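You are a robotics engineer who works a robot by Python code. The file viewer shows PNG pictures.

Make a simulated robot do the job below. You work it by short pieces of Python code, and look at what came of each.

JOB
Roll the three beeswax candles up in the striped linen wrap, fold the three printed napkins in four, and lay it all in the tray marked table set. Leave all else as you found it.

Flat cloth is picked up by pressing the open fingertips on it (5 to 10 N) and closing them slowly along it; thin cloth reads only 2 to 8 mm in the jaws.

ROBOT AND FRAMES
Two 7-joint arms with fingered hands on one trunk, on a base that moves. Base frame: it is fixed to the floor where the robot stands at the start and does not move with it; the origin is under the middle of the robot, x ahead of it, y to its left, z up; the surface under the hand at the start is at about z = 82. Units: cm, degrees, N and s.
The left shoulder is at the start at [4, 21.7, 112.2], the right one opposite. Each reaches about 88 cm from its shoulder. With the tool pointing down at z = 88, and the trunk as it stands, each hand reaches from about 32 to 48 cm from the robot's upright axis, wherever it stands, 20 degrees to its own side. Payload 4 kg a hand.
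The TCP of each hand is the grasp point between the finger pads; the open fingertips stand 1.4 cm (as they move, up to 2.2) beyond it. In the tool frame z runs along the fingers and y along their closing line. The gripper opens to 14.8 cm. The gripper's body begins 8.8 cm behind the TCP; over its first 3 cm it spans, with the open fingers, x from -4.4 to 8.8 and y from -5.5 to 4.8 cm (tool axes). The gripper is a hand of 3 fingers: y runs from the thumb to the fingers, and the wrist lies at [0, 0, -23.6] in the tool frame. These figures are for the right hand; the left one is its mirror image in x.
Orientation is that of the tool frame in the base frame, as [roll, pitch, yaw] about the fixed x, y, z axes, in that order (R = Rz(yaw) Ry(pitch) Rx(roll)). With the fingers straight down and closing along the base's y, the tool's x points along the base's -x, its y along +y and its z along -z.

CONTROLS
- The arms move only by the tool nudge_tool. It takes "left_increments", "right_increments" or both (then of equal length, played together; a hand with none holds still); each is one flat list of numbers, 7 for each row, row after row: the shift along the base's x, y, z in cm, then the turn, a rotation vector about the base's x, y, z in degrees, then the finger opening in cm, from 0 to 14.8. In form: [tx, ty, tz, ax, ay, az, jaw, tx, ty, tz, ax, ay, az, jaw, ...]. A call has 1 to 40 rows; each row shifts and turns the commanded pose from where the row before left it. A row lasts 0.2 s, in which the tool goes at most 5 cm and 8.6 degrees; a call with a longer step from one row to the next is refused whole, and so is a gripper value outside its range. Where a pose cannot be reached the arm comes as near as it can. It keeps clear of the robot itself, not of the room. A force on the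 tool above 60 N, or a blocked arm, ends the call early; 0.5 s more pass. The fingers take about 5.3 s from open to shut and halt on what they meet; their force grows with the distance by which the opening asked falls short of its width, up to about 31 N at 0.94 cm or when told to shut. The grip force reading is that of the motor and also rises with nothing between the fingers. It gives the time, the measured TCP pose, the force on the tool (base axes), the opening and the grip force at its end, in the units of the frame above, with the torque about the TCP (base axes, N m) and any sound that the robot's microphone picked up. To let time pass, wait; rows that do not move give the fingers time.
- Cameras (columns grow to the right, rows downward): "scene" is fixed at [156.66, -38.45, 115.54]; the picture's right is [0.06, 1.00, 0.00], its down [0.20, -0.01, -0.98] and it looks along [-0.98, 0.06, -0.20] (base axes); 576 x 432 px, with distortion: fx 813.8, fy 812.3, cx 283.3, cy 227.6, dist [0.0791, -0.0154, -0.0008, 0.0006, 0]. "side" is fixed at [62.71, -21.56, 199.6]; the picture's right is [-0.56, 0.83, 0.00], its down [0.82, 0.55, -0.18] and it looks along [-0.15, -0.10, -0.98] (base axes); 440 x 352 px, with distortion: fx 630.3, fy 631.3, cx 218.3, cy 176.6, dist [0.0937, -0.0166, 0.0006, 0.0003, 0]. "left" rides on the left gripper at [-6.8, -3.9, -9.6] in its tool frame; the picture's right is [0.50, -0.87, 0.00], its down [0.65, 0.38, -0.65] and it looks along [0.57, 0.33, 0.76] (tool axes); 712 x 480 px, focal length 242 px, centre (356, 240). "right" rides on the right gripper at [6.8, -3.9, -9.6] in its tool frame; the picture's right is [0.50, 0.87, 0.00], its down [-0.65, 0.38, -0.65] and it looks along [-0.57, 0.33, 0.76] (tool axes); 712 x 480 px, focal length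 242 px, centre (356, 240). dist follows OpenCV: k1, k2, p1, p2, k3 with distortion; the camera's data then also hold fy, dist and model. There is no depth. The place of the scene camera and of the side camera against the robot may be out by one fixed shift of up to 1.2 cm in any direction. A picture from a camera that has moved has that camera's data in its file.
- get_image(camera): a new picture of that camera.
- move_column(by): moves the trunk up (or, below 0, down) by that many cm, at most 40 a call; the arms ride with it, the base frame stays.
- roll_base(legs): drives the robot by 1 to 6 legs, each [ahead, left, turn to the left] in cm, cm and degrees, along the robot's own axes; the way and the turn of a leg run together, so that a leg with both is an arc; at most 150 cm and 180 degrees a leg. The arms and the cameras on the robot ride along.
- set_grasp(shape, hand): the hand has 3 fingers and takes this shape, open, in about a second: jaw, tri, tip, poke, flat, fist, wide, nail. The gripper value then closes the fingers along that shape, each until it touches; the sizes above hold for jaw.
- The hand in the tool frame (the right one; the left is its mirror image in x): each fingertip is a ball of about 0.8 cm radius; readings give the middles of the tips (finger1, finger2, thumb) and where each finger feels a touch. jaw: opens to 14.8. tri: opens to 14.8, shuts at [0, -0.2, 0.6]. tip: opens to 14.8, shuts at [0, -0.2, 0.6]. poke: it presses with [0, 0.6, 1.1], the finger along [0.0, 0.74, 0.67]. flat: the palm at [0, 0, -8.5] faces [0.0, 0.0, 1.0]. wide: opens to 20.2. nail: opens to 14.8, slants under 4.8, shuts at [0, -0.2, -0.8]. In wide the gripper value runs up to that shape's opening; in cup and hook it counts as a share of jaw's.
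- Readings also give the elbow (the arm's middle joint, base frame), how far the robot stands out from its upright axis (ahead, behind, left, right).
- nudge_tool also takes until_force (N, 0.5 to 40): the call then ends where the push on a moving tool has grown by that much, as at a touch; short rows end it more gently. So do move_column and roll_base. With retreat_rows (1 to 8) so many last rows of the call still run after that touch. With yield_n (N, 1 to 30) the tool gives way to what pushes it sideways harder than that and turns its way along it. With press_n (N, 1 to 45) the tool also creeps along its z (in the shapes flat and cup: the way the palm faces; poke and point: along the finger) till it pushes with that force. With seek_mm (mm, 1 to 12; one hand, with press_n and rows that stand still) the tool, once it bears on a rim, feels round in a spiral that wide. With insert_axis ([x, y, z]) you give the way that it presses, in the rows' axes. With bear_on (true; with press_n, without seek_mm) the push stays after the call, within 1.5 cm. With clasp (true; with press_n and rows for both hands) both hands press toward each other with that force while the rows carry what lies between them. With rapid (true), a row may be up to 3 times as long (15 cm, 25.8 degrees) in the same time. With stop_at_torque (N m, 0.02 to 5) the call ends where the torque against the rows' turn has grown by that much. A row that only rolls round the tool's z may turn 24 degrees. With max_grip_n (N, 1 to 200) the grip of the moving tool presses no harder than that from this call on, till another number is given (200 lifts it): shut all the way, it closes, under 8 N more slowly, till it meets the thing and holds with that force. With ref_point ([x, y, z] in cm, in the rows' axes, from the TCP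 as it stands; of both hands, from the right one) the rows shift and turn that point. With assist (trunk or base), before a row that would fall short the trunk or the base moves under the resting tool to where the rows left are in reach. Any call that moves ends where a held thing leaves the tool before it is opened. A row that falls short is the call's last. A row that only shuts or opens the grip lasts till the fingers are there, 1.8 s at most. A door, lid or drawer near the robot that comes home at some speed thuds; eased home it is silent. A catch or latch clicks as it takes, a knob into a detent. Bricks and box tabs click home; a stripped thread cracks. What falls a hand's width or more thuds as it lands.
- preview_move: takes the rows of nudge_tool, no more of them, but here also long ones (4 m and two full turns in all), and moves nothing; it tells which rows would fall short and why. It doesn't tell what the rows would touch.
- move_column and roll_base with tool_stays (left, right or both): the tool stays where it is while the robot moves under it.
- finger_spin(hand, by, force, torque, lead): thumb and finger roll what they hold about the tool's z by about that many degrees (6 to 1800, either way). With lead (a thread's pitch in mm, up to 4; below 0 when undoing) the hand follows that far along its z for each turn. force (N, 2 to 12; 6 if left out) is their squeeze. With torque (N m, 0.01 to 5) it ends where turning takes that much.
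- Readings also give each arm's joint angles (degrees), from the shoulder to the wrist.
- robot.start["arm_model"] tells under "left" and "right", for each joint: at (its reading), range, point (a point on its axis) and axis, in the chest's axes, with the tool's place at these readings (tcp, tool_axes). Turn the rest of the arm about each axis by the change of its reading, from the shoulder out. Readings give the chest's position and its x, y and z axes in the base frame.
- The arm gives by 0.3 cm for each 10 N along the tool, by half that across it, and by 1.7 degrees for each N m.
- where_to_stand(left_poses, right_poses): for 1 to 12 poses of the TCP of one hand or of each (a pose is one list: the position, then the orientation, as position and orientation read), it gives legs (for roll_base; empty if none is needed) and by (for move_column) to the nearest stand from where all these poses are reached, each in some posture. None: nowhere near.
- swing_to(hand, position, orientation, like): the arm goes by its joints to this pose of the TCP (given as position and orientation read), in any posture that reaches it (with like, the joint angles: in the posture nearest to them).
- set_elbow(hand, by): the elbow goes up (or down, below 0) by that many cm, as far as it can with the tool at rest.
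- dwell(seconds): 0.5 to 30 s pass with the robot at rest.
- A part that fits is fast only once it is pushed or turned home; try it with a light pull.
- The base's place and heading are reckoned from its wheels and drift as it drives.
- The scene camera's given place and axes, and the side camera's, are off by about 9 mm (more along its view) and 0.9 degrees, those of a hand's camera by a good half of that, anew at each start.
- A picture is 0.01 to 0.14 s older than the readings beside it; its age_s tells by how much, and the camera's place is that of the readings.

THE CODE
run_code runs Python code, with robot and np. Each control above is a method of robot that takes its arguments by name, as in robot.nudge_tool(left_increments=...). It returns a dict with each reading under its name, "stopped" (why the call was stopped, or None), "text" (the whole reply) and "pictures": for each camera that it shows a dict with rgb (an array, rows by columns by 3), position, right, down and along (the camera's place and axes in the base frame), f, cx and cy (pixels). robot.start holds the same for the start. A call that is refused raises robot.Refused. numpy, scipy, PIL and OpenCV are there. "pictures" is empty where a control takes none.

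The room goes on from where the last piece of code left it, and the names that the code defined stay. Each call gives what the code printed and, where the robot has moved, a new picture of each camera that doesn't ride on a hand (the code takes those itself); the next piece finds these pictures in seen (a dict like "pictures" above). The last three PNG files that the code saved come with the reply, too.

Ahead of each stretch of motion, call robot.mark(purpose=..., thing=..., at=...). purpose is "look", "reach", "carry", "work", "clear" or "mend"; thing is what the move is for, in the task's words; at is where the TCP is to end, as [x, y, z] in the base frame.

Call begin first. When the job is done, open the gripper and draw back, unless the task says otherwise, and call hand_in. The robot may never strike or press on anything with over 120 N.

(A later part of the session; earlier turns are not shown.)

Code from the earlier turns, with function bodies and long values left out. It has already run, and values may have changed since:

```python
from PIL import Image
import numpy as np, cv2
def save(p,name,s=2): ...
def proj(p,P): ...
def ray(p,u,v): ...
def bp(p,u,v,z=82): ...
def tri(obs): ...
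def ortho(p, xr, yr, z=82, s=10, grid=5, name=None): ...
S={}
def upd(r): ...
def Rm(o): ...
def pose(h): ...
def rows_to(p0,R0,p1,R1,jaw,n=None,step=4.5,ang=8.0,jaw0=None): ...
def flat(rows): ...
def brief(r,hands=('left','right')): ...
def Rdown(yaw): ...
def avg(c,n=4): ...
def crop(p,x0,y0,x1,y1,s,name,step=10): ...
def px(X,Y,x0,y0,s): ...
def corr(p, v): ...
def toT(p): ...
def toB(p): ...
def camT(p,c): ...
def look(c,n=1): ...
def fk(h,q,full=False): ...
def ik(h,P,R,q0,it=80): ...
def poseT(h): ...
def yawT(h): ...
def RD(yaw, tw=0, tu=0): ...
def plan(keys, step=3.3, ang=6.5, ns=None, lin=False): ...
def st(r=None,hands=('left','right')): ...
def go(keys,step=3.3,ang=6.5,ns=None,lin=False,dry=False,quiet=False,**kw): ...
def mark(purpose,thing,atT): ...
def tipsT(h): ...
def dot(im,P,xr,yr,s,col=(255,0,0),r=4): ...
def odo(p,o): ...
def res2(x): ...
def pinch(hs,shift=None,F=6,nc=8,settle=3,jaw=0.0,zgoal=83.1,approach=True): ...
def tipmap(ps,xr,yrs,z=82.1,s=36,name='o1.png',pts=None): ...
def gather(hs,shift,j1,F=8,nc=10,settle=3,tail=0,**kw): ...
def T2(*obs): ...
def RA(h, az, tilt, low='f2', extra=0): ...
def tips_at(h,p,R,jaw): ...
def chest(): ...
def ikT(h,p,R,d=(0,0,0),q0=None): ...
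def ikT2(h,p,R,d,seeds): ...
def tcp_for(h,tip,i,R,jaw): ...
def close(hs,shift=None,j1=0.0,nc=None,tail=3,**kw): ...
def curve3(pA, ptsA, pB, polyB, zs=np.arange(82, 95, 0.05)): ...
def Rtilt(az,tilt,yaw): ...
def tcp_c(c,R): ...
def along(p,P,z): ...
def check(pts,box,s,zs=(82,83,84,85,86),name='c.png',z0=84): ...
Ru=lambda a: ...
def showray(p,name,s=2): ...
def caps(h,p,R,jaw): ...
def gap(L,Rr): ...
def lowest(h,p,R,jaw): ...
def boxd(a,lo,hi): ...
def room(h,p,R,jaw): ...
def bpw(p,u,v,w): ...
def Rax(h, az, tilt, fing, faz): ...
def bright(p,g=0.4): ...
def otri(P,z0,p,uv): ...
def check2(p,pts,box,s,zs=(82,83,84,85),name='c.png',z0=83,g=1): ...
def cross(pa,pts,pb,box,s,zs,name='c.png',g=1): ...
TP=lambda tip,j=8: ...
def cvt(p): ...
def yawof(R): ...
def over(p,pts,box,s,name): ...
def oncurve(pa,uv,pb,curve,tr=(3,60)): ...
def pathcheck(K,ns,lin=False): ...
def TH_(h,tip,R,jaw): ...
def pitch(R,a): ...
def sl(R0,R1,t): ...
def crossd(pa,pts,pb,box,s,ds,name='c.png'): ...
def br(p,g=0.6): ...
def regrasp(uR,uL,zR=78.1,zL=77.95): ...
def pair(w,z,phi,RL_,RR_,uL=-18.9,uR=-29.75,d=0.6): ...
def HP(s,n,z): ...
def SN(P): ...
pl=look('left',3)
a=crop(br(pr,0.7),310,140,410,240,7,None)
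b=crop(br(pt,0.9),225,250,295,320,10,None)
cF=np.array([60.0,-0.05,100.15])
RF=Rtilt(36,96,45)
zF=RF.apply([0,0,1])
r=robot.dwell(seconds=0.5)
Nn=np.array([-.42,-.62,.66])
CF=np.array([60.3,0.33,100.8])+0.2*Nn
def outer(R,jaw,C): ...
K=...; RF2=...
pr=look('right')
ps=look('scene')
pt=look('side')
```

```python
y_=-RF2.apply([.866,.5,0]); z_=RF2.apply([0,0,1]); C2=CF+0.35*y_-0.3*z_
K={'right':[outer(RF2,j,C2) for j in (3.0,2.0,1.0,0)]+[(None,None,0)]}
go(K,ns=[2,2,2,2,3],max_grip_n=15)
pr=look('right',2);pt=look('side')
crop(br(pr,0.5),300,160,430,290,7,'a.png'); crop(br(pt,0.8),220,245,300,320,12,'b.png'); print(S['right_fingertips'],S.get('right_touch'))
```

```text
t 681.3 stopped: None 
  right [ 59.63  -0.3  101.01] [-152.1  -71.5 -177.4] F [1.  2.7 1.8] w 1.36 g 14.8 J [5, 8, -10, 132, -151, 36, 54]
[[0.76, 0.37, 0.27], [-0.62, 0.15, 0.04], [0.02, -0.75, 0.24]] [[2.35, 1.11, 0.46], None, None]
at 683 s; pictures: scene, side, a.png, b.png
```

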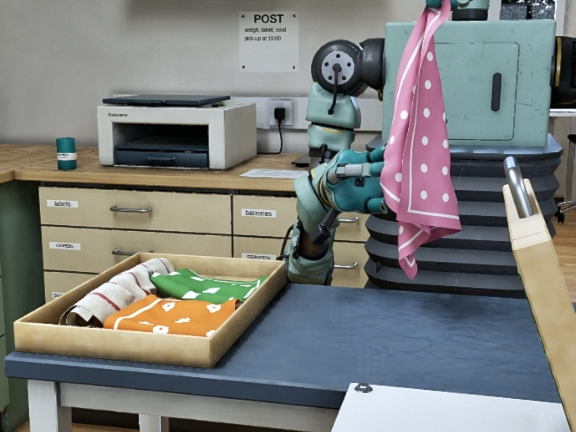

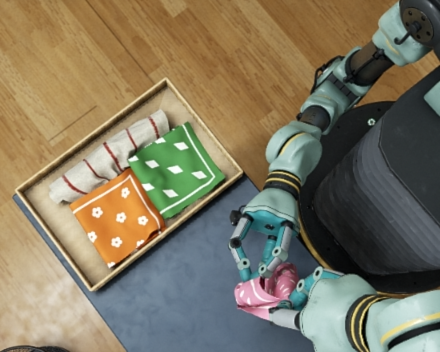

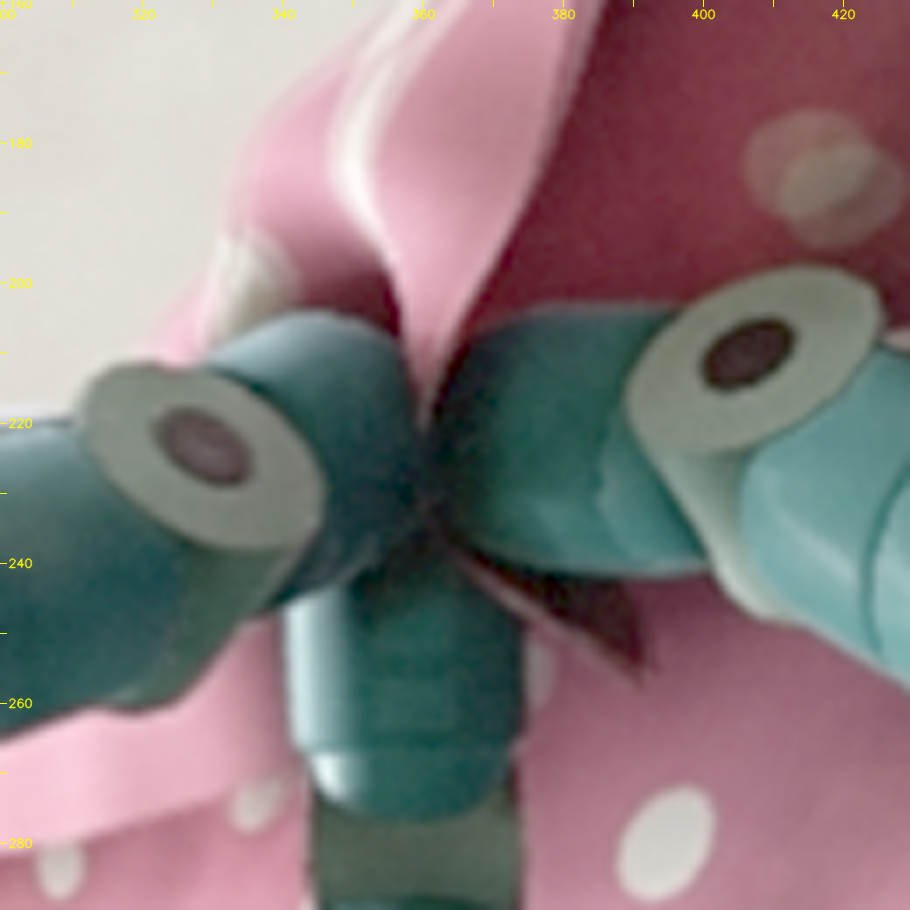

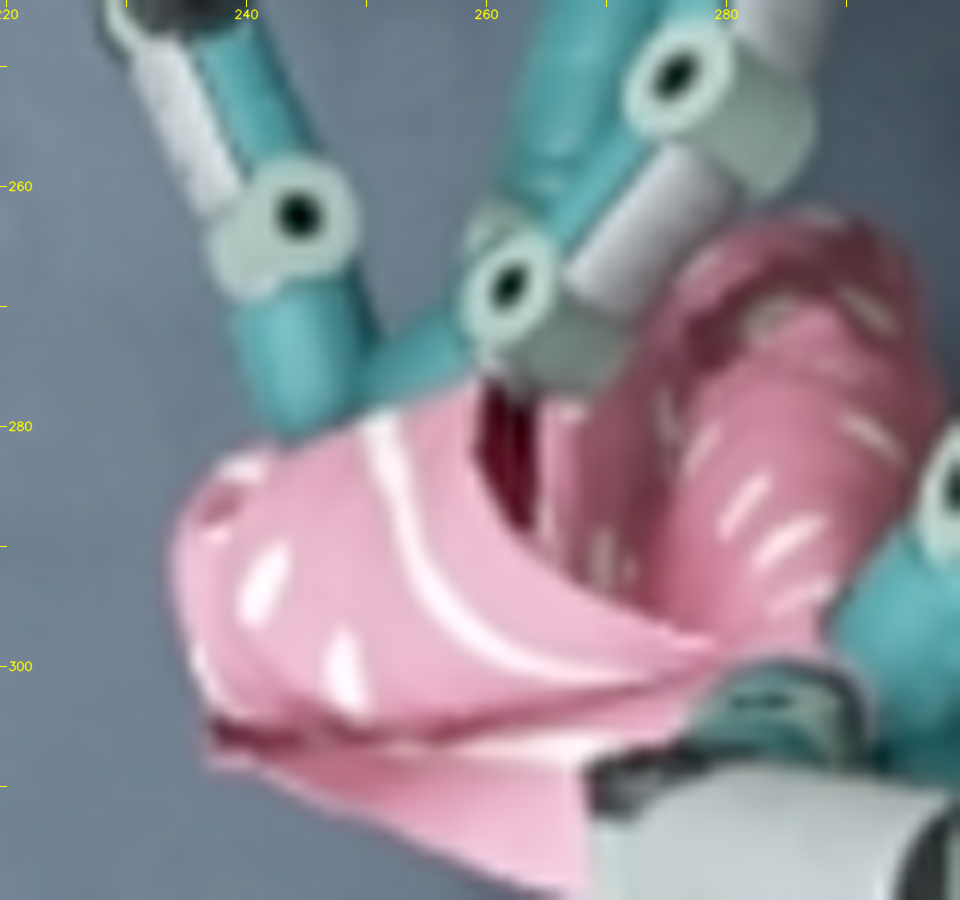

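```python
K={'right':[((55,-3.5,104),Rtilt(44,72,17),0),((48.5,-6,108),Rtilt(55,42,-10),0),((44.6,-6,109.4),Rtilt(62,23,-26),0)],
   'left':[((62,1.5,119.5),Rtilt(314,23,43),0),((65,-3,115.5),Rtilt(320,22,27),0),((66.5,-6,111),Rtilt(325,22,12),0)]}
ns=[7,7,6]
pathcheck(K,ns); mark('work','pink napkin',(44.6,-6,109.4))
go(K,ns=ns); upd(robot.dwell(seconds=1.0))
pl=look('left',2);pr=look('right',2);ps=look('scene',2);pt=look('side',2)
a=crop(br(pl,0.7),200,40,520,420,2.5,None); b=crop(br(pr,0.7),200,40,520,420,2.5,None); Image.fromarray(np.hstack([a,b])).save('a.png')
crop(ps,270,50,430,350,3,'b.png'); crop(pt,150,130,330,310,5,'c.png')
```

```text
room {} gap (7.23, 13)
20 rows; right hand would fall short: row 4, 5, 6, 7, 8, 9, 10, 11, 12, 13, 14, 15, 16, 17, 18, 19, 20 (row 4: joint 4, 5 at its end (1 is at the shoulder); short by 0.6 cm and 4.0 degrees; another posture of the arm reaches the last pose; with assist the robot looks for a place from which the rows are in reach)
left fingertips at the last pose, as now bent (base frame): [[62.3, -25.4, 110.9], [61.3, -25.2, 110.6], [61.7, -26.5, 110.9]]
right fingertips at the last pose, as now bent (base frame): [[40.6, -18.2, 109.3], [41.2, -19.3, 109.4], [40.3, -19.5, 108.8]]
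Traceback (most recent call last):
  File "code255", line 5, in <module>
    go(K,ns=ns); upd(robot.dwell(seconds=1.0))
    ~~^^^^^^^^^
  File "code11", line 47, in go
    raise RuntimeError('not in reach')
RuntimeError: not in reach
at 683 s; pictures: scene, side
```

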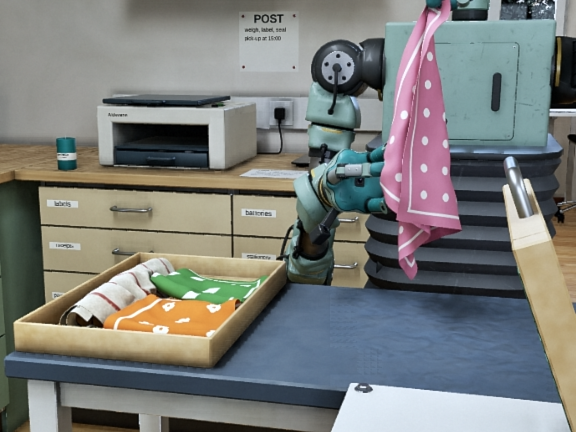

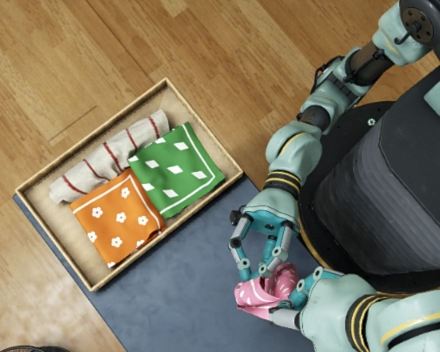

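```python
def pvw(K,ns):
    rows=plan(K,ns=ns); 
    for h,rs in rows.items():
        a=np.array(rs); m=(np.linalg.norm(a[:,:3],axis=1).max(),np.linalg.norm(a[:,3:6],axis=1).max())
        if m[0]>=5 or m[1]>=8.6: return 'steps too long %s %s'%(h,m)
    return robot.preview_move(**{h+'_increments':flat(rs) for h,rs in rows.items()})['text'].split('\n')[0][:260]
KL=[((60.5,3.5,121),Rtilt(311,23,50),0),((62.5,0.5,119),Rtilt(315,23,40),0),((65,-3.5,115.5),Rtilt(320,22,26),0),((66.5,-6,111),Rtilt(325,22,12),0)]
for a0,a1,a2,a3 in [(58,72,72,64),(65,82,80,68),(70,90,88,72)]:
    K={'right':[((58.5,-3,102),Rtilt(a0,92,a0-8),0),((54,-6,104.5),Rtilt(a1,68,a1-38),0),((48.5,-7,108),Rtilt(a2,42,0),0),((44.6,-6,109.4),Rtilt(a3,24,-24),0)],'left':KL}
    ns=[6,6,6,6]; t=pvw(K,ns); print(a0,t)
    if t.startswith('every'): break
pathcheck(K,ns)
```

```text
58 every row is in reach
room {} gap (6.94, 17)
at 683 s; pictures: scene, side
```

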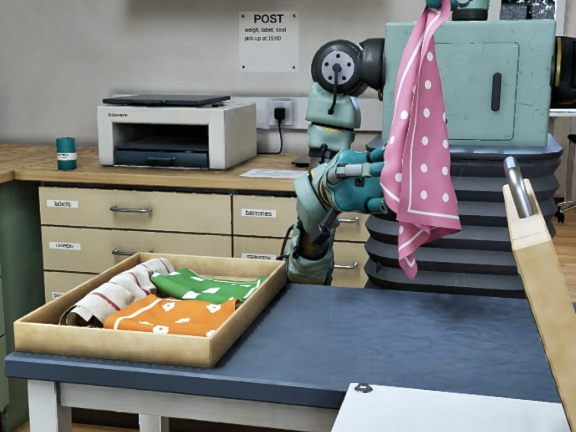

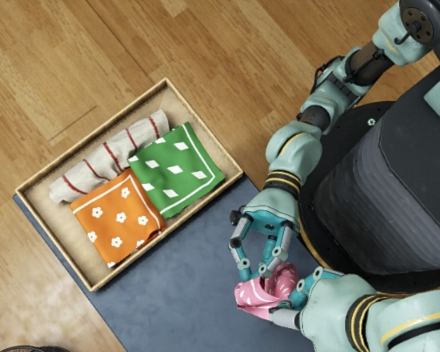

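```python
mark('work','pink napkin',(44.6,-6,109.4))
go(K,ns=ns); upd(robot.dwell(seconds=1.0))
pl=look('left',1);pr=look('right',1);ps=look('scene',2);pt=look('side',2)
a=crop(br(pl,0.7),200,40,520,420,2.5,None); b=crop(br(pr,0.7),200,40,520,420,2.5,None); Image.fromarray(np.hstack([a,b])).save('a.png')
crop(ps,270,50,430,350,3,'b.png'); crop(pt,150,130,330,310,5,'c.png')
```

```text
t 688.5 stopped: None 
  right [ 44.56  -6.15 109.37] [ 24.4  -0.8 -24.2] F [ 2.  -0.3  0.3] w 1.06 g 15.2 J [87, 41, -39, 133, -119, 134, 160]
  left [ 66.48  -6.14 110.99] [-16.1 -14.8  13.7] F [ 1.1 -0.7  0.1] w 1.08 g 15.6 J [112, -5, -85, 62, -116, 102, -41]
at 690 s; pictures: scene, side, a.png, b.png, c.png
```

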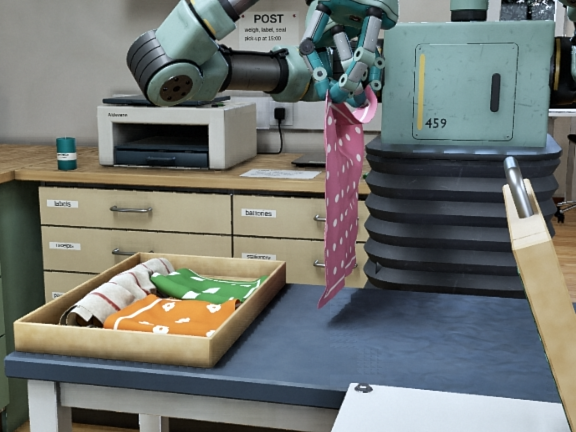

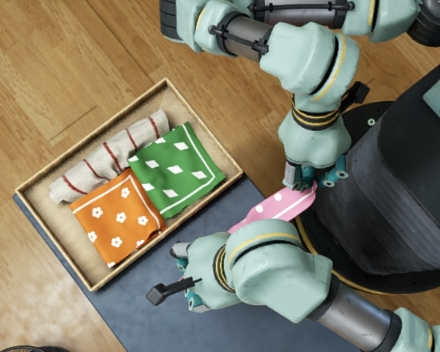

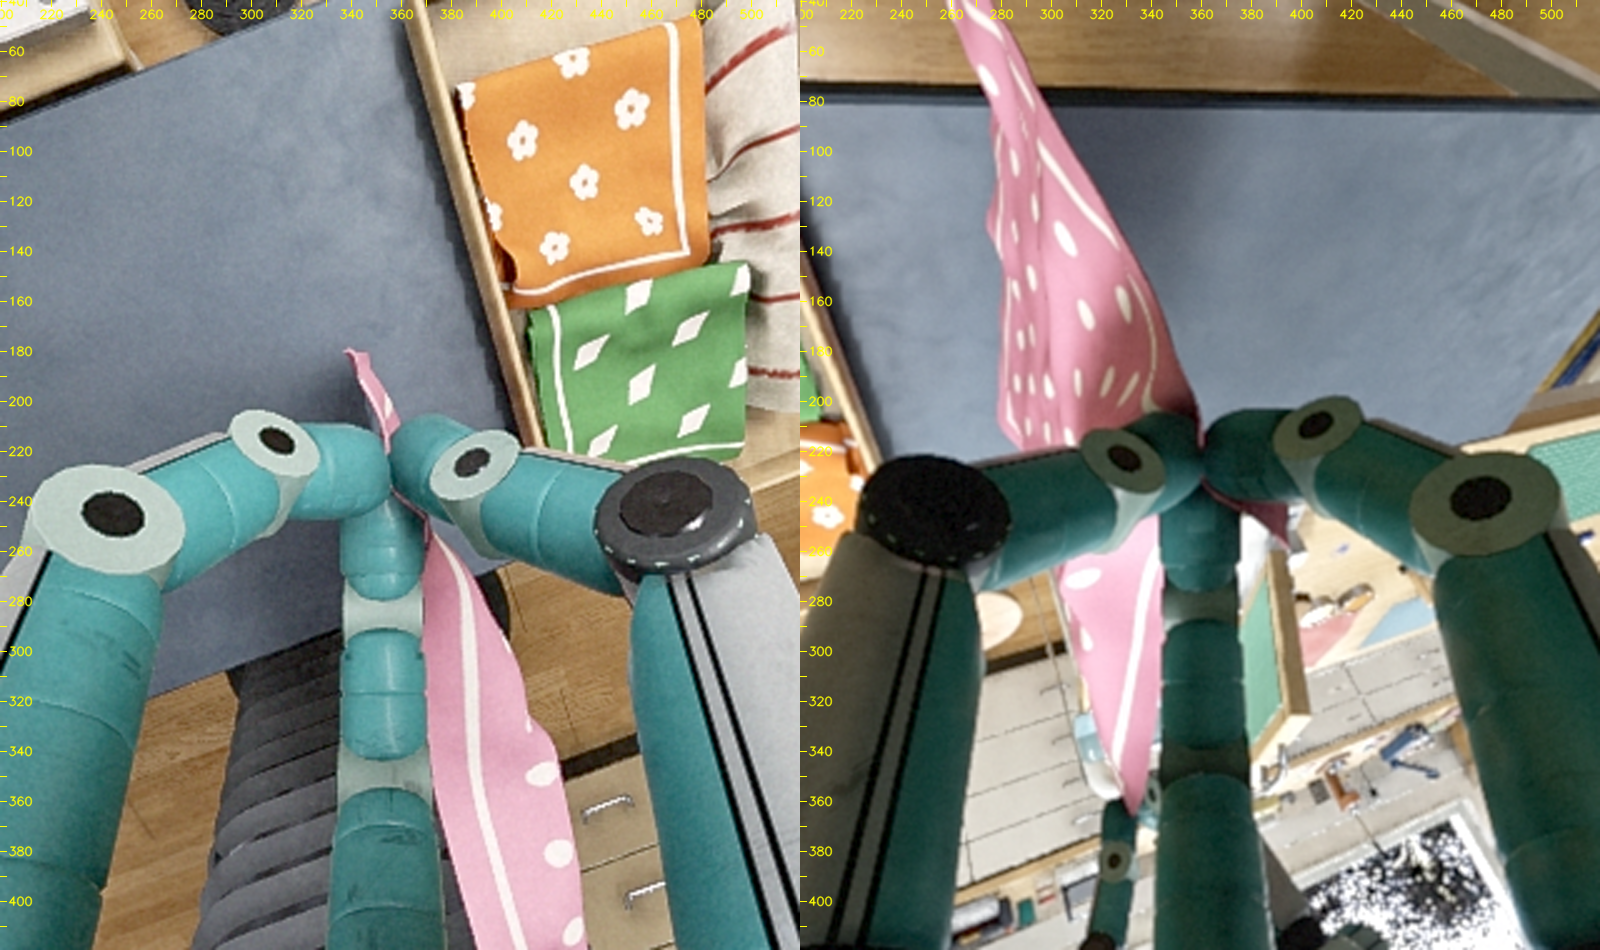

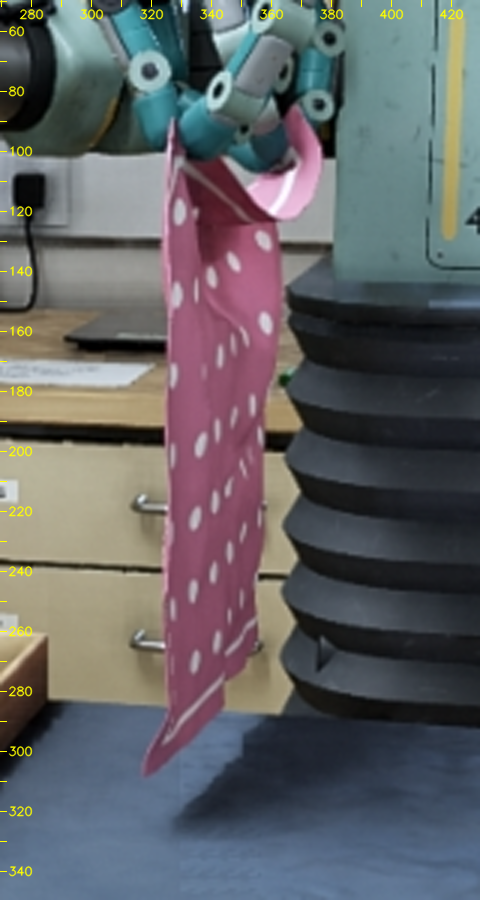

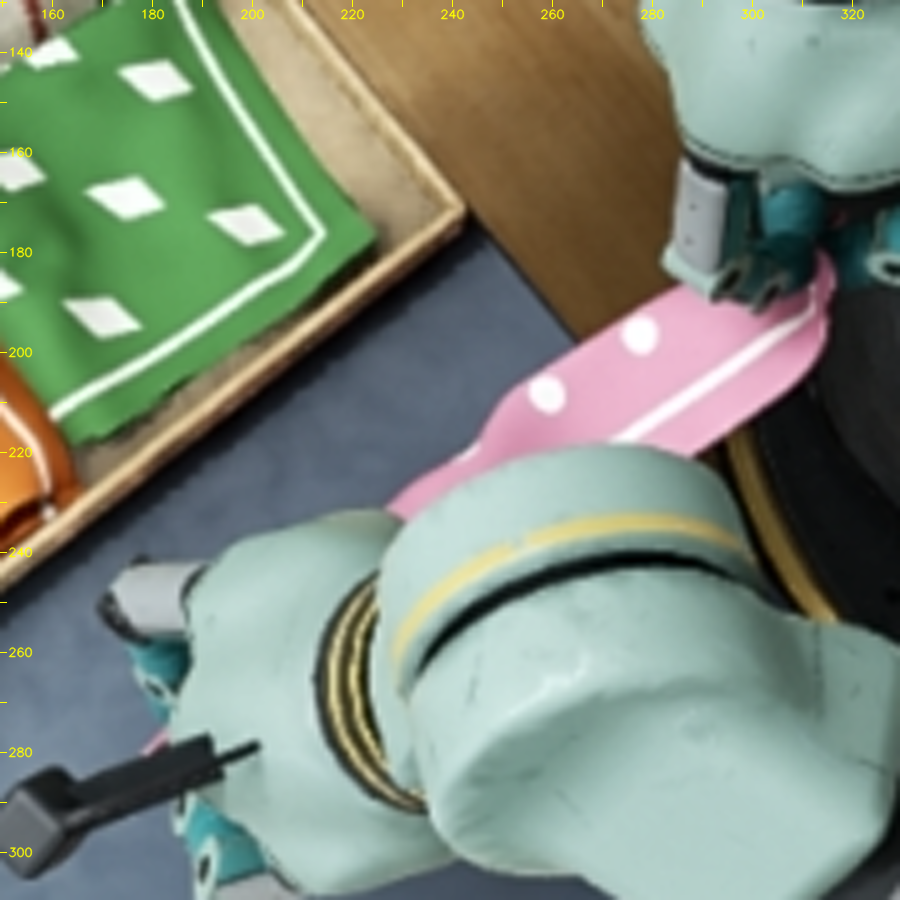

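```python
print('G',tri([(ps,318,308),(pl,340,179)]))
crop(br(pr,0.7),220,0,340,120,6,'a.png')
for q in [(288,221),(300,214),(310,206),(314.5,196),(316,185)]:
    print('top hem',q,oncurve(pt,q,ps,[(330,103),(345,116),(360,123),(368,122),(375,113),(376.5,103),(374,93),(368,85)],tr=(80,120)))
print(tipsT('left').mean(0),tipsT('right').mean(0)); print('H',[bp(pr,255,22,z).round(1) for z in (84,85,86)],bpw(ps,356,265,44).round(1))
```

```text
G (array([66.52, -7.15, 84.46]), [0.44, 0.44])
top hem (288, 221) (array([ 51.5,  -3.5, 110.3]), 0.0)
top hem (300, 214) (array([ 49.2,  -3.2, 108.6]), 0.0)
top hem (310, 206) (array([ 47.3,  -3.2, 108.6]), 1.6)
top hem (314.5, 196) (array([ 45.4,  -4. , 106.9]), 0.0)
top hem (316, 185) (array([ 45.1,  -5. , 110.9]), 0.1)
[ 66.64  -6.21 110.82] [ 44.54  -6.02 109.14]
H [array([41.7, -7.5, 84. ]), array([41.6, -7.6, 85. ]), array([41.4, -7.7, 86. ])] [44.  -6.2 84.4]
at 690 s; pictures: a.png
```

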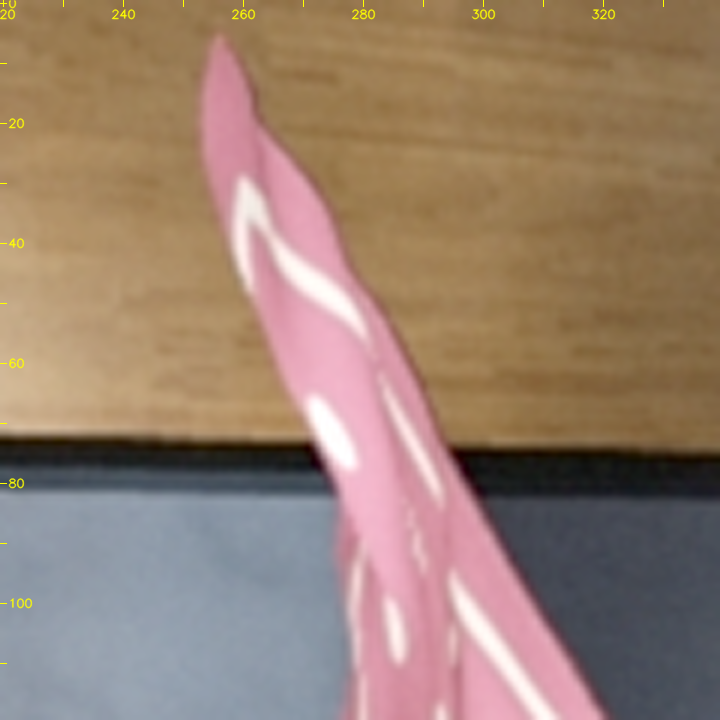

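```python
K={'right':[((45.2,-5.5,108.6),None,0)],'left':[((68.3,-5.5,111.2),None,0)]}
go(K,ns=[4]); upd(robot.dwell(seconds=1.0))
pl=look('left',1);pr=look('right',1);ps=look('scene',2);pt=look('side',2)
a=crop(br(pl,0.7),200,0,520,420,2.3,None); b=crop(br(pr,0.7),200,0,520,420,2.3,None); Image.fromarray(np.hstack([a,b])).save('a.png')
crop(ps,270,50,430,350,3,'b.png'); st()
```

```text
t 691.2 stopped: None 
  right [ 45.21  -5.41 108.62] [ 24.4  -0.8 -24.2] F [ 1.8 -0.2  0.7] w 1.06 g 14.9 J [86, 40, -40, 133, -120, 133, 161]
  left [ 68.3   -5.47 111.17] [-16.1 -14.8  13.7] F [ 0.8 -1.6 -0.7] w 1.08 g 15.1 J [112, -6, -86, 57, -116, 102, -45]
  left [ 68.28  -5.49 111.2 ] [-16.1 -14.8  13.7] F [ 0.6 -1.5 -0.8] w 1.08 g 14.9 J [112, -6, -86, 57, -116, 102, -45]
  right [ 45.2   -5.4  108.63] [ 24.4  -0.8 -24.2] F [ 1.5 -0.3  0.5] w 1.06 g 15.3 J [86, 40, -40, 133, -120, 133, 161]
at 693 s; pictures: scene, side, a.png, b.png
```

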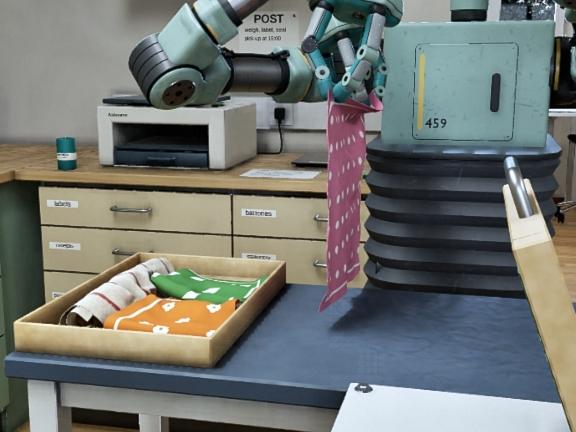

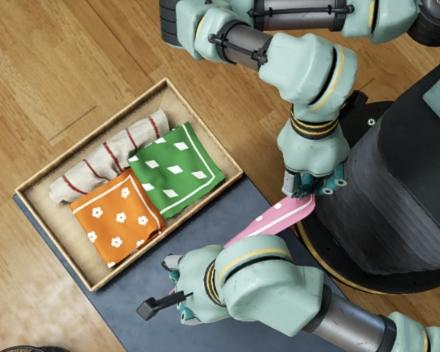

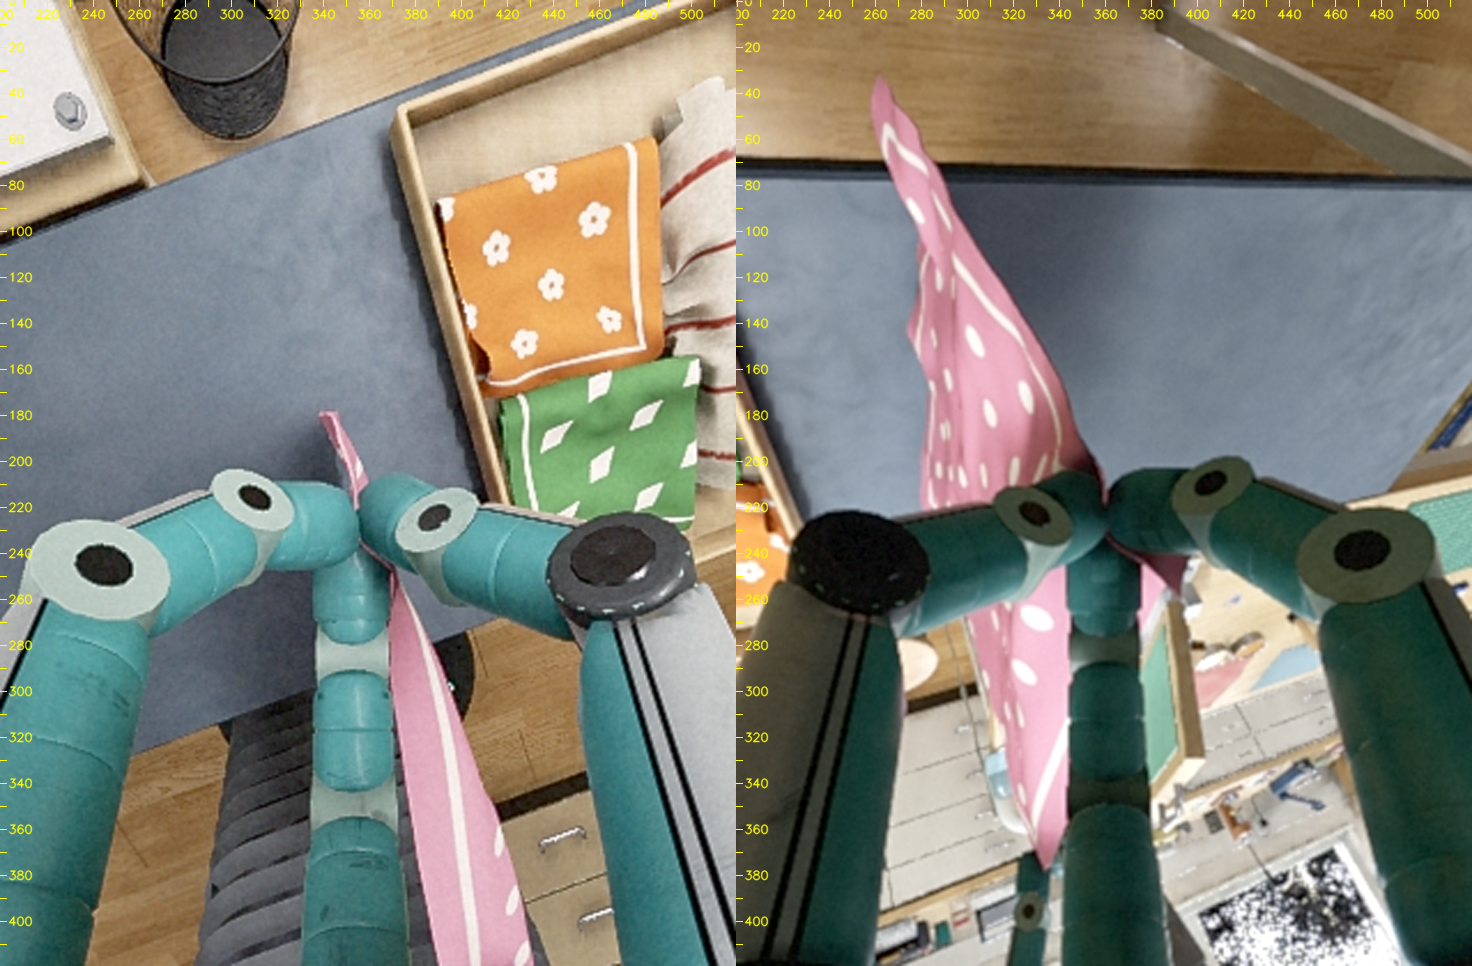

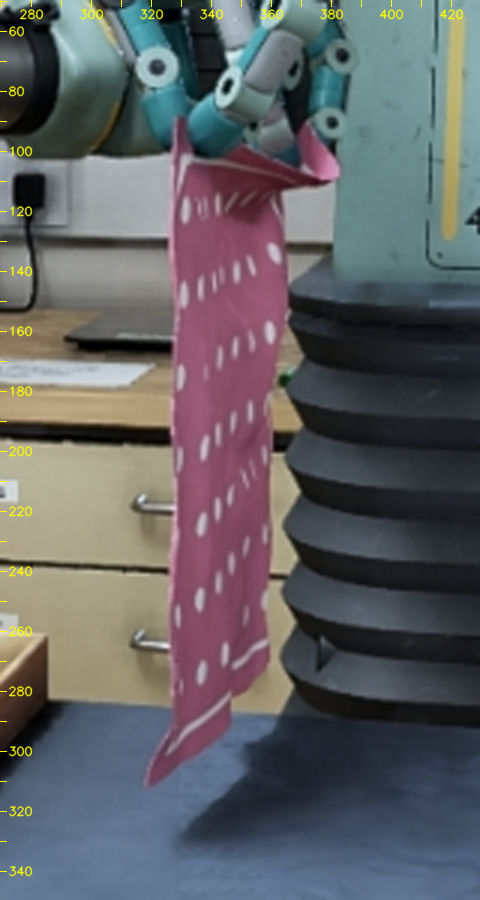

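```python
print('G',tri([(ps,319,312),(pl,342,178)]),'H',[bp(pr,262,33,z).round(1) for z in (84,85)])
def pairU(u,z,phi,RL_,RR_,wL=68.6,wR=45.5,d=1.3,jaw=0):
    t=np.array([0,np.sin(np.radians(phi)),np.cos(np.radians(phi))]); m=np.array([0,u,z])
    return (m+d*t+[wL,0,0],RL_,jaw),(m-d*t+[wR,0,0],RR_,jaw)
P=[(-2.5,107.7,3),(3,104.7,18),(8.5,101.2,28),(13.5,98,30),(18,95.3,25)]
RR=[Rtilt(67,26,-22),Rtilt(69,30,-19),Rtilt(71,33,-16),Rtilt(72,35,-13),Rtilt(74,38,-10)]
RL=[Rtilt(325,21,10),Rtilt(325,19,8),Rtilt(325,17,6),Rtilt(325,15,5),Rtilt(325,13,5)]
pp=[pairU(u,z,ph,a,b) for (u,z,ph),a,b in zip(P,RL,RR)]
K={'left':[p[0] for p in pp],'right':[p[1] for p in pp]}; ns=[3,3,3,3,4]
pathcheck(K,ns); print(pvw(K,ns))
```

```text
G (array([68.32, -6.77, 84.53]), [0.35, 0.35]) H [array([43. , -6.3, 84. ]), array([42.8, -6.4, 85. ])]
room {} gap (10.31, 0)
every row is in reach
at 693 s; pictures: scene, side
```

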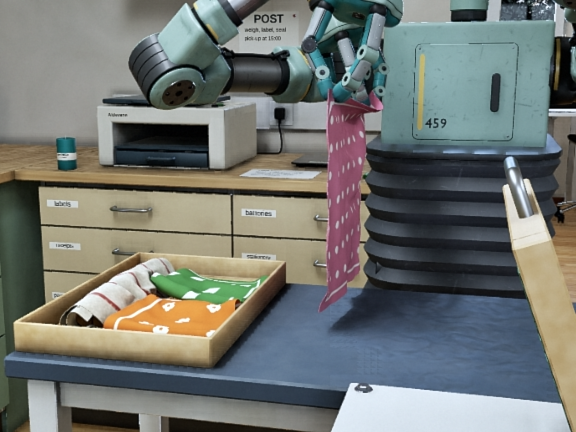

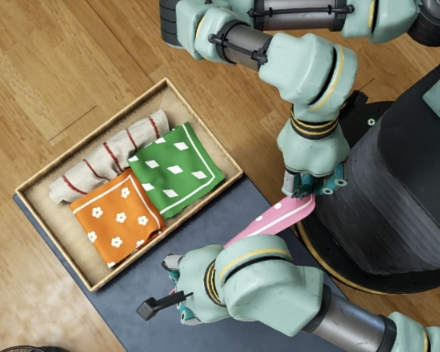

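```python
pp=[pairU(u,z,ph,a,b,wL=68.45,wR=45.5,d=1.55) for (u,z,ph),a,b in zip(P,RL,RR)]
K={'left':[p[0] for p in pp],'right':[p[1] for p in pp]}
mark('work','pink napkin',K['right'][-1][0]); go(K,ns=ns)
pl=look('left',2);pr=look('right',2);ps=look('scene',3);pt=look('side',3)
ortho(pt,(40,76),(-8,24),82.2,s=22,name='a.png'); save(br(pl,0.8),'b.png',1.6); crop(ps,360,150,576,380,4,'c.png')
```

```text
t 697.1 stopped: None 
  left [68.42 18.74 96.72] [ -8.5 -10.    5.9] F [ 0.6 -1.2  0.1] w 1.08 g 15.1 J [100, 28, -92, 86, -116, 97, -55]
  right [45.5  17.32 93.85] [ 37.8  -3.6 -11. ] F [1.5 0.2 0.7] w 1.04 g 14.9 J [64, 14, -62, 132, -153, 109, 168]
at 697 s; pictures: scene, side, a.png, b.png, c.png
```

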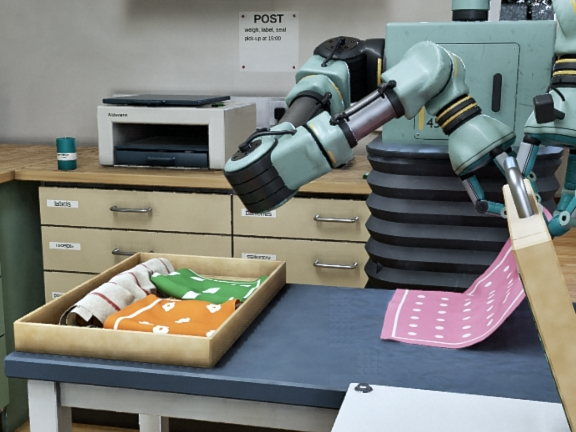

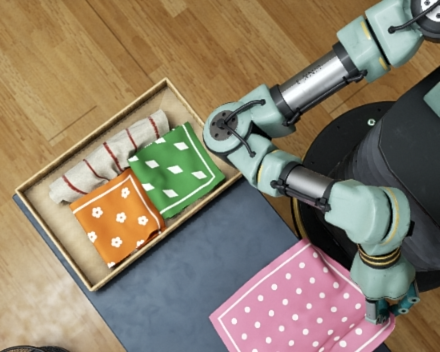

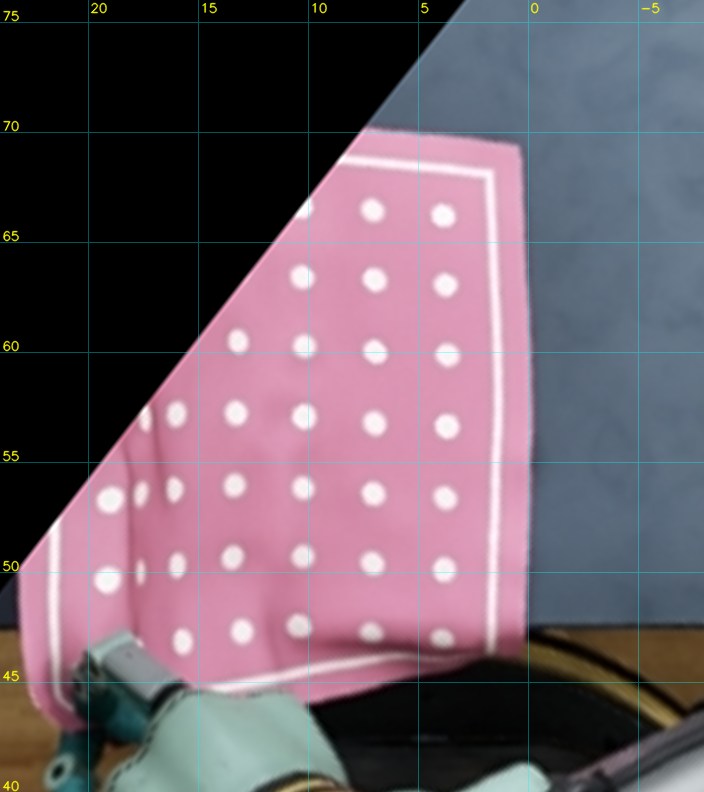

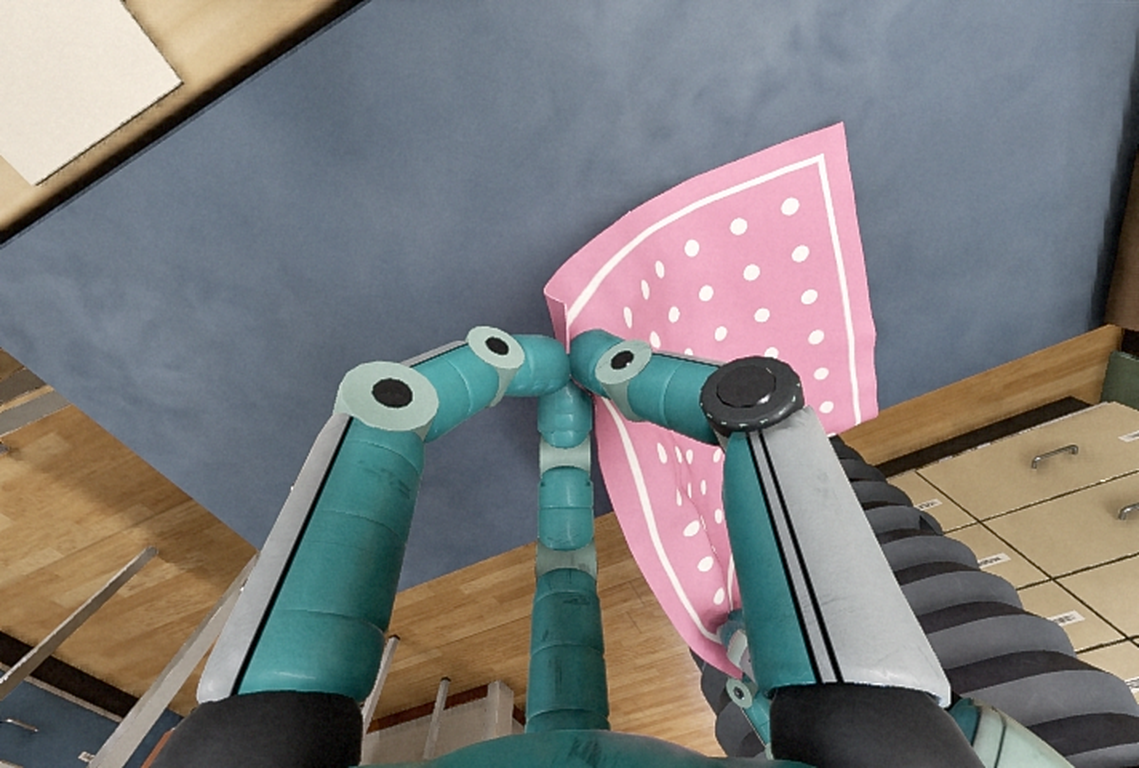

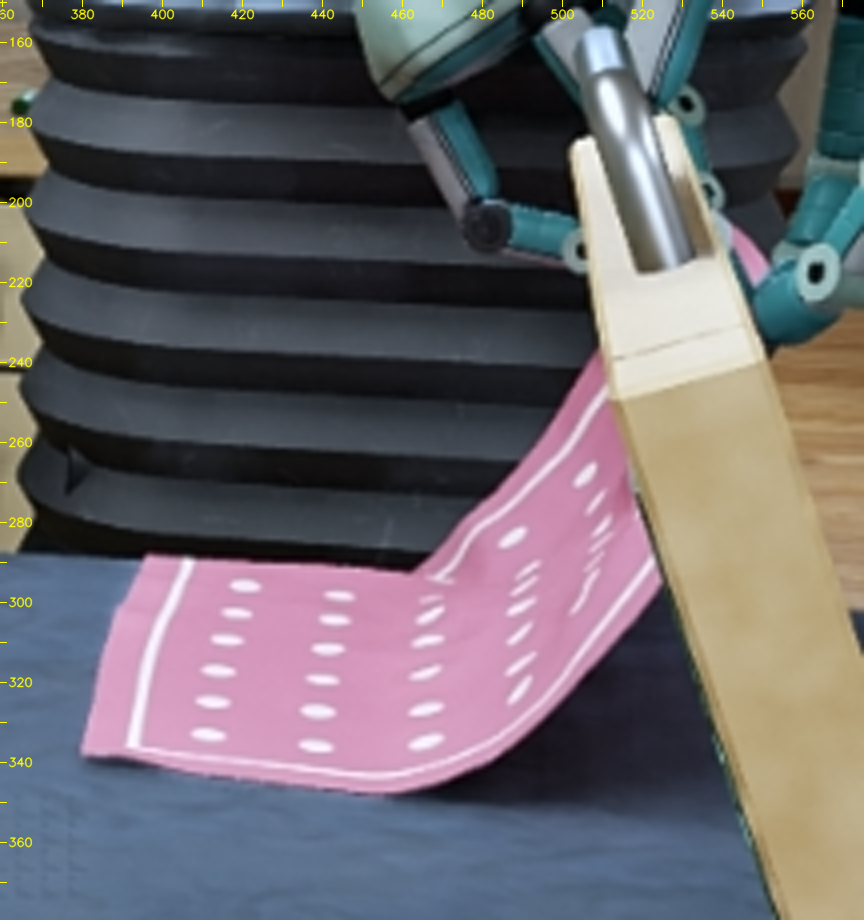

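```python
P=[(14.3,93.6,0,1.4,68.3,45.4),(9.6,91.1,-30,1.2,67.9,45.1),(5.9,88.2,-58,0.9,67.4,44.7),(3.4,85.9,-78,0.65,67.1,44.45),(2.3,84.5,-88,0.5,66.95,44.35)]
RL=[Rtilt(335,13,11),Rtilt(350,13,19),Rtilt(5,14,27),Rtilt(15,15,33),Rtilt(20,15,37)]
for azE,yE in [(73,-32),(76,-30),(80,-28),(82,-25)]:
    RR=[sl(Rtilt(74,38,-10),Rtilt(azE,53,yE),t) for t in (0.18,0.45,0.72,0.9,1)]
    pp=[pairU(u,z,ph,a,b,wL=wl,wR=wr,d=d) for (u,z,ph,d,wl,wr),a,b in zip(P,RL,RR)]
    K={'left':[p[0] for p in pp],'right':[p[1] for p in pp]}; ns=[3,3,3,3,3]
    t=pvw(K,ns); print(azE,t)
    if t.startswith('every'): break
m,g=pathcheck(K,ns); assert m>0.3
mark('work','pink napkin',K['right'][-1][0]); go(K,ns=ns)
pl=look('left',2);pr=look('right',2);ps=look('scene',3);pt=look('side',3)
a=ortho(pt,(40,76),(-8,22),82.6,s=22); b=ortho(pl,(40,76),(-8,22),82.4,s=22); Image.fromarray(np.hstack([a,b])).save('a.png')
save(br(pr,0.7),'b.png',1.6); crop(ps,320,200,540,380,4,'c.png')
```

```text
73 every row is in reach
room {('left', 'slab'): (0.89, 14), ('right', 'slab'): (2.24, 14)} gap (9.48, 11)
t 701.5 stopped: None 
  left [66.97  1.78 84.45] [ -4.6 -14.4  37.6] F [ 1.4 -1.4  0.3] w 1.08 g 16.2 J [89, -2, -99, 70, -134, 99, -8]
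  right [44.4   2.74 84.45] [ 51.8  11.5 -26.2] F [2.  1.  1.4] w 1.04 g 15.2 J [19, 40, -33, 140, -142, 83, 162]
at 702 s; pictures: scene, side, a.png, b.png, c.png
```

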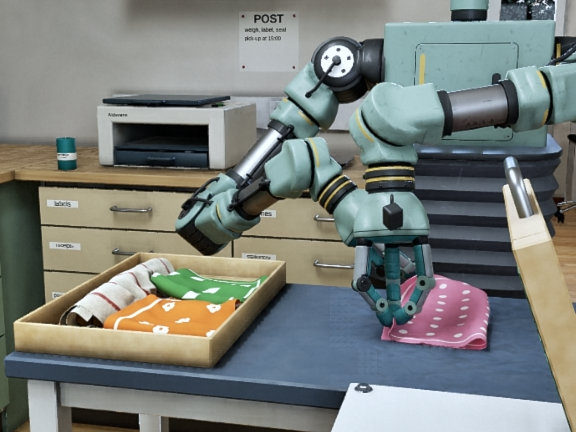

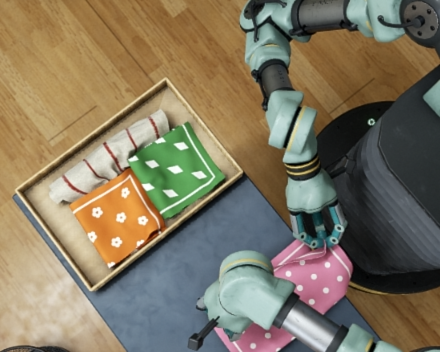

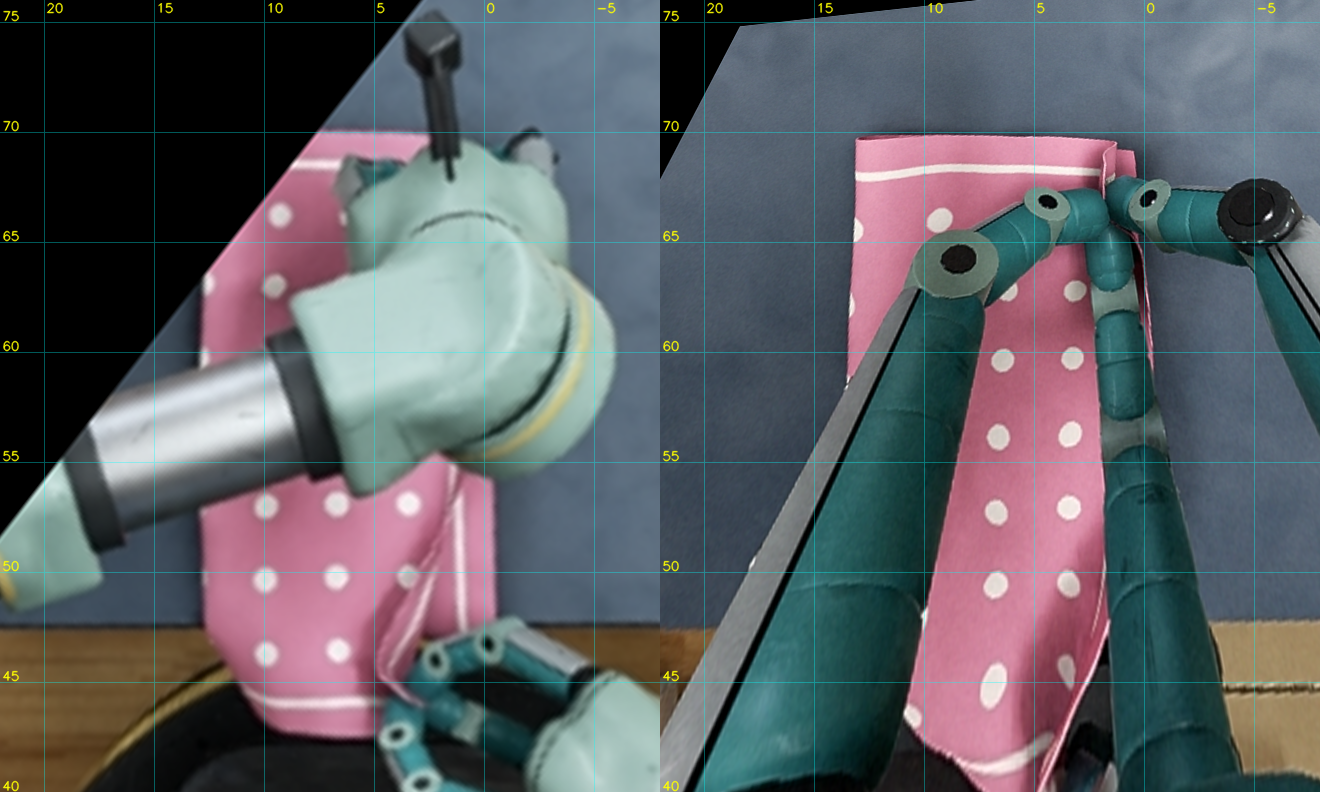

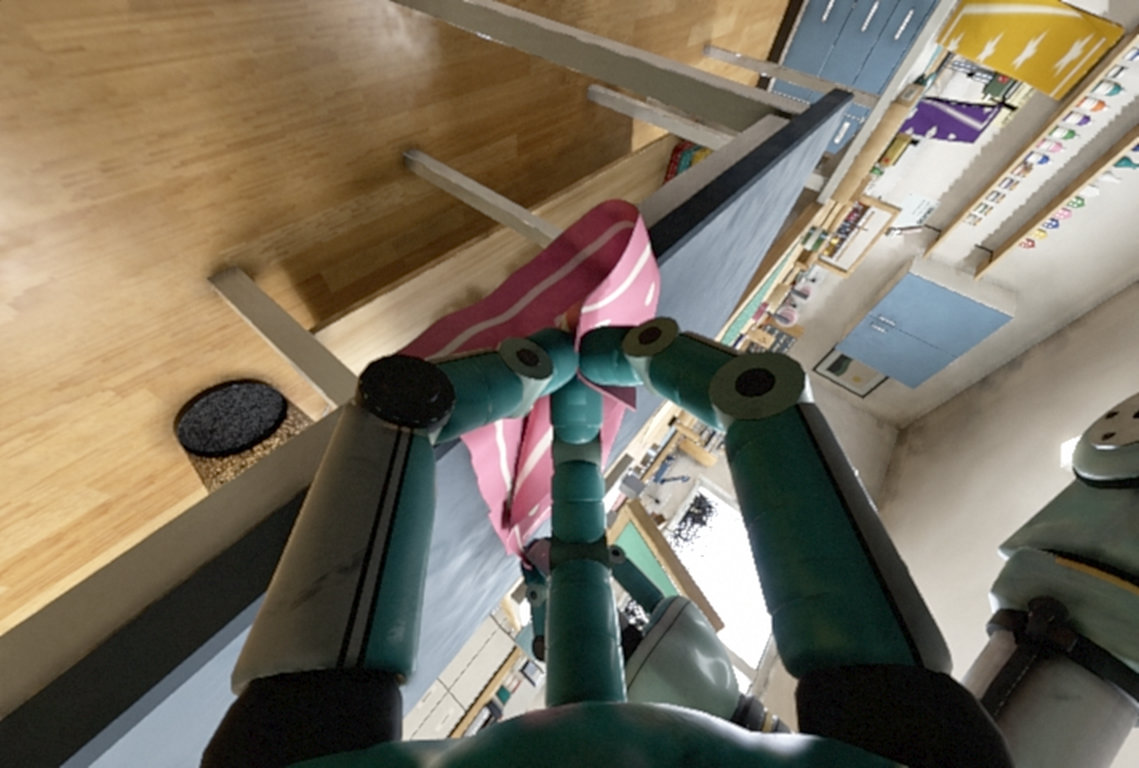

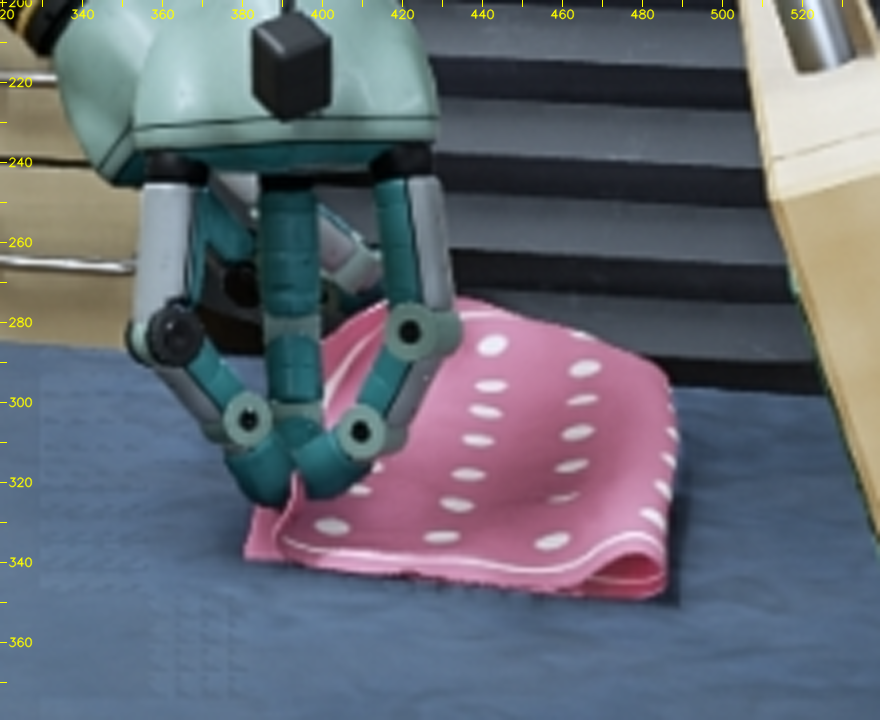

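```python
pL,RL0=poseT('left'); pR,RR0=poseT('right')
K={'left':[(pL+[0,-0.2,0.1],RL0,2.5),(pL+[0.2,-3.0,1.3],RL0,2.8)],
   'right':[(pR+[0,-0.3,0],RR0,2.5),(pR+[-0.2,-4.6,0.6],Rtilt(76,53,-29),2.8)]}
ns=[5,4]; pathcheck(K,ns); mark('clear','pink napkin',K['right'][-1][0]); go(K,ns=ns)
pl=look('left',2);pr=look('right',2);ps=look('scene',2)
save(br(pl,0.8),'a.png',1.5); save(br(pr,0.7),'b.png',1.5); crop(ps,320,200,540,380,4,'c.png')
```

```text
room {('left', 'slab'): (0.5, 0), ('right', 'slab'): (1.8, 0)} gap (8.82, 5)
t 704.5 stopped: None 
  left [67.22 -1.23 85.78] [ -4.5 -14.4  37.6] F [ 0.7 -0.2 -0.3] w 2.8 g 0.1 J [90, -7, -99, 64, -132, 100, -11]
  right [44.19 -1.82 85.08] [ 52.   12.4 -23.3] F [1.9 1.7 1.4] w 2.8 g 0.0 J [16, 47, -25, 138, -128, 79, 153]
at 705 s; pictures: scene, side, a.png, b.png, c.png
```

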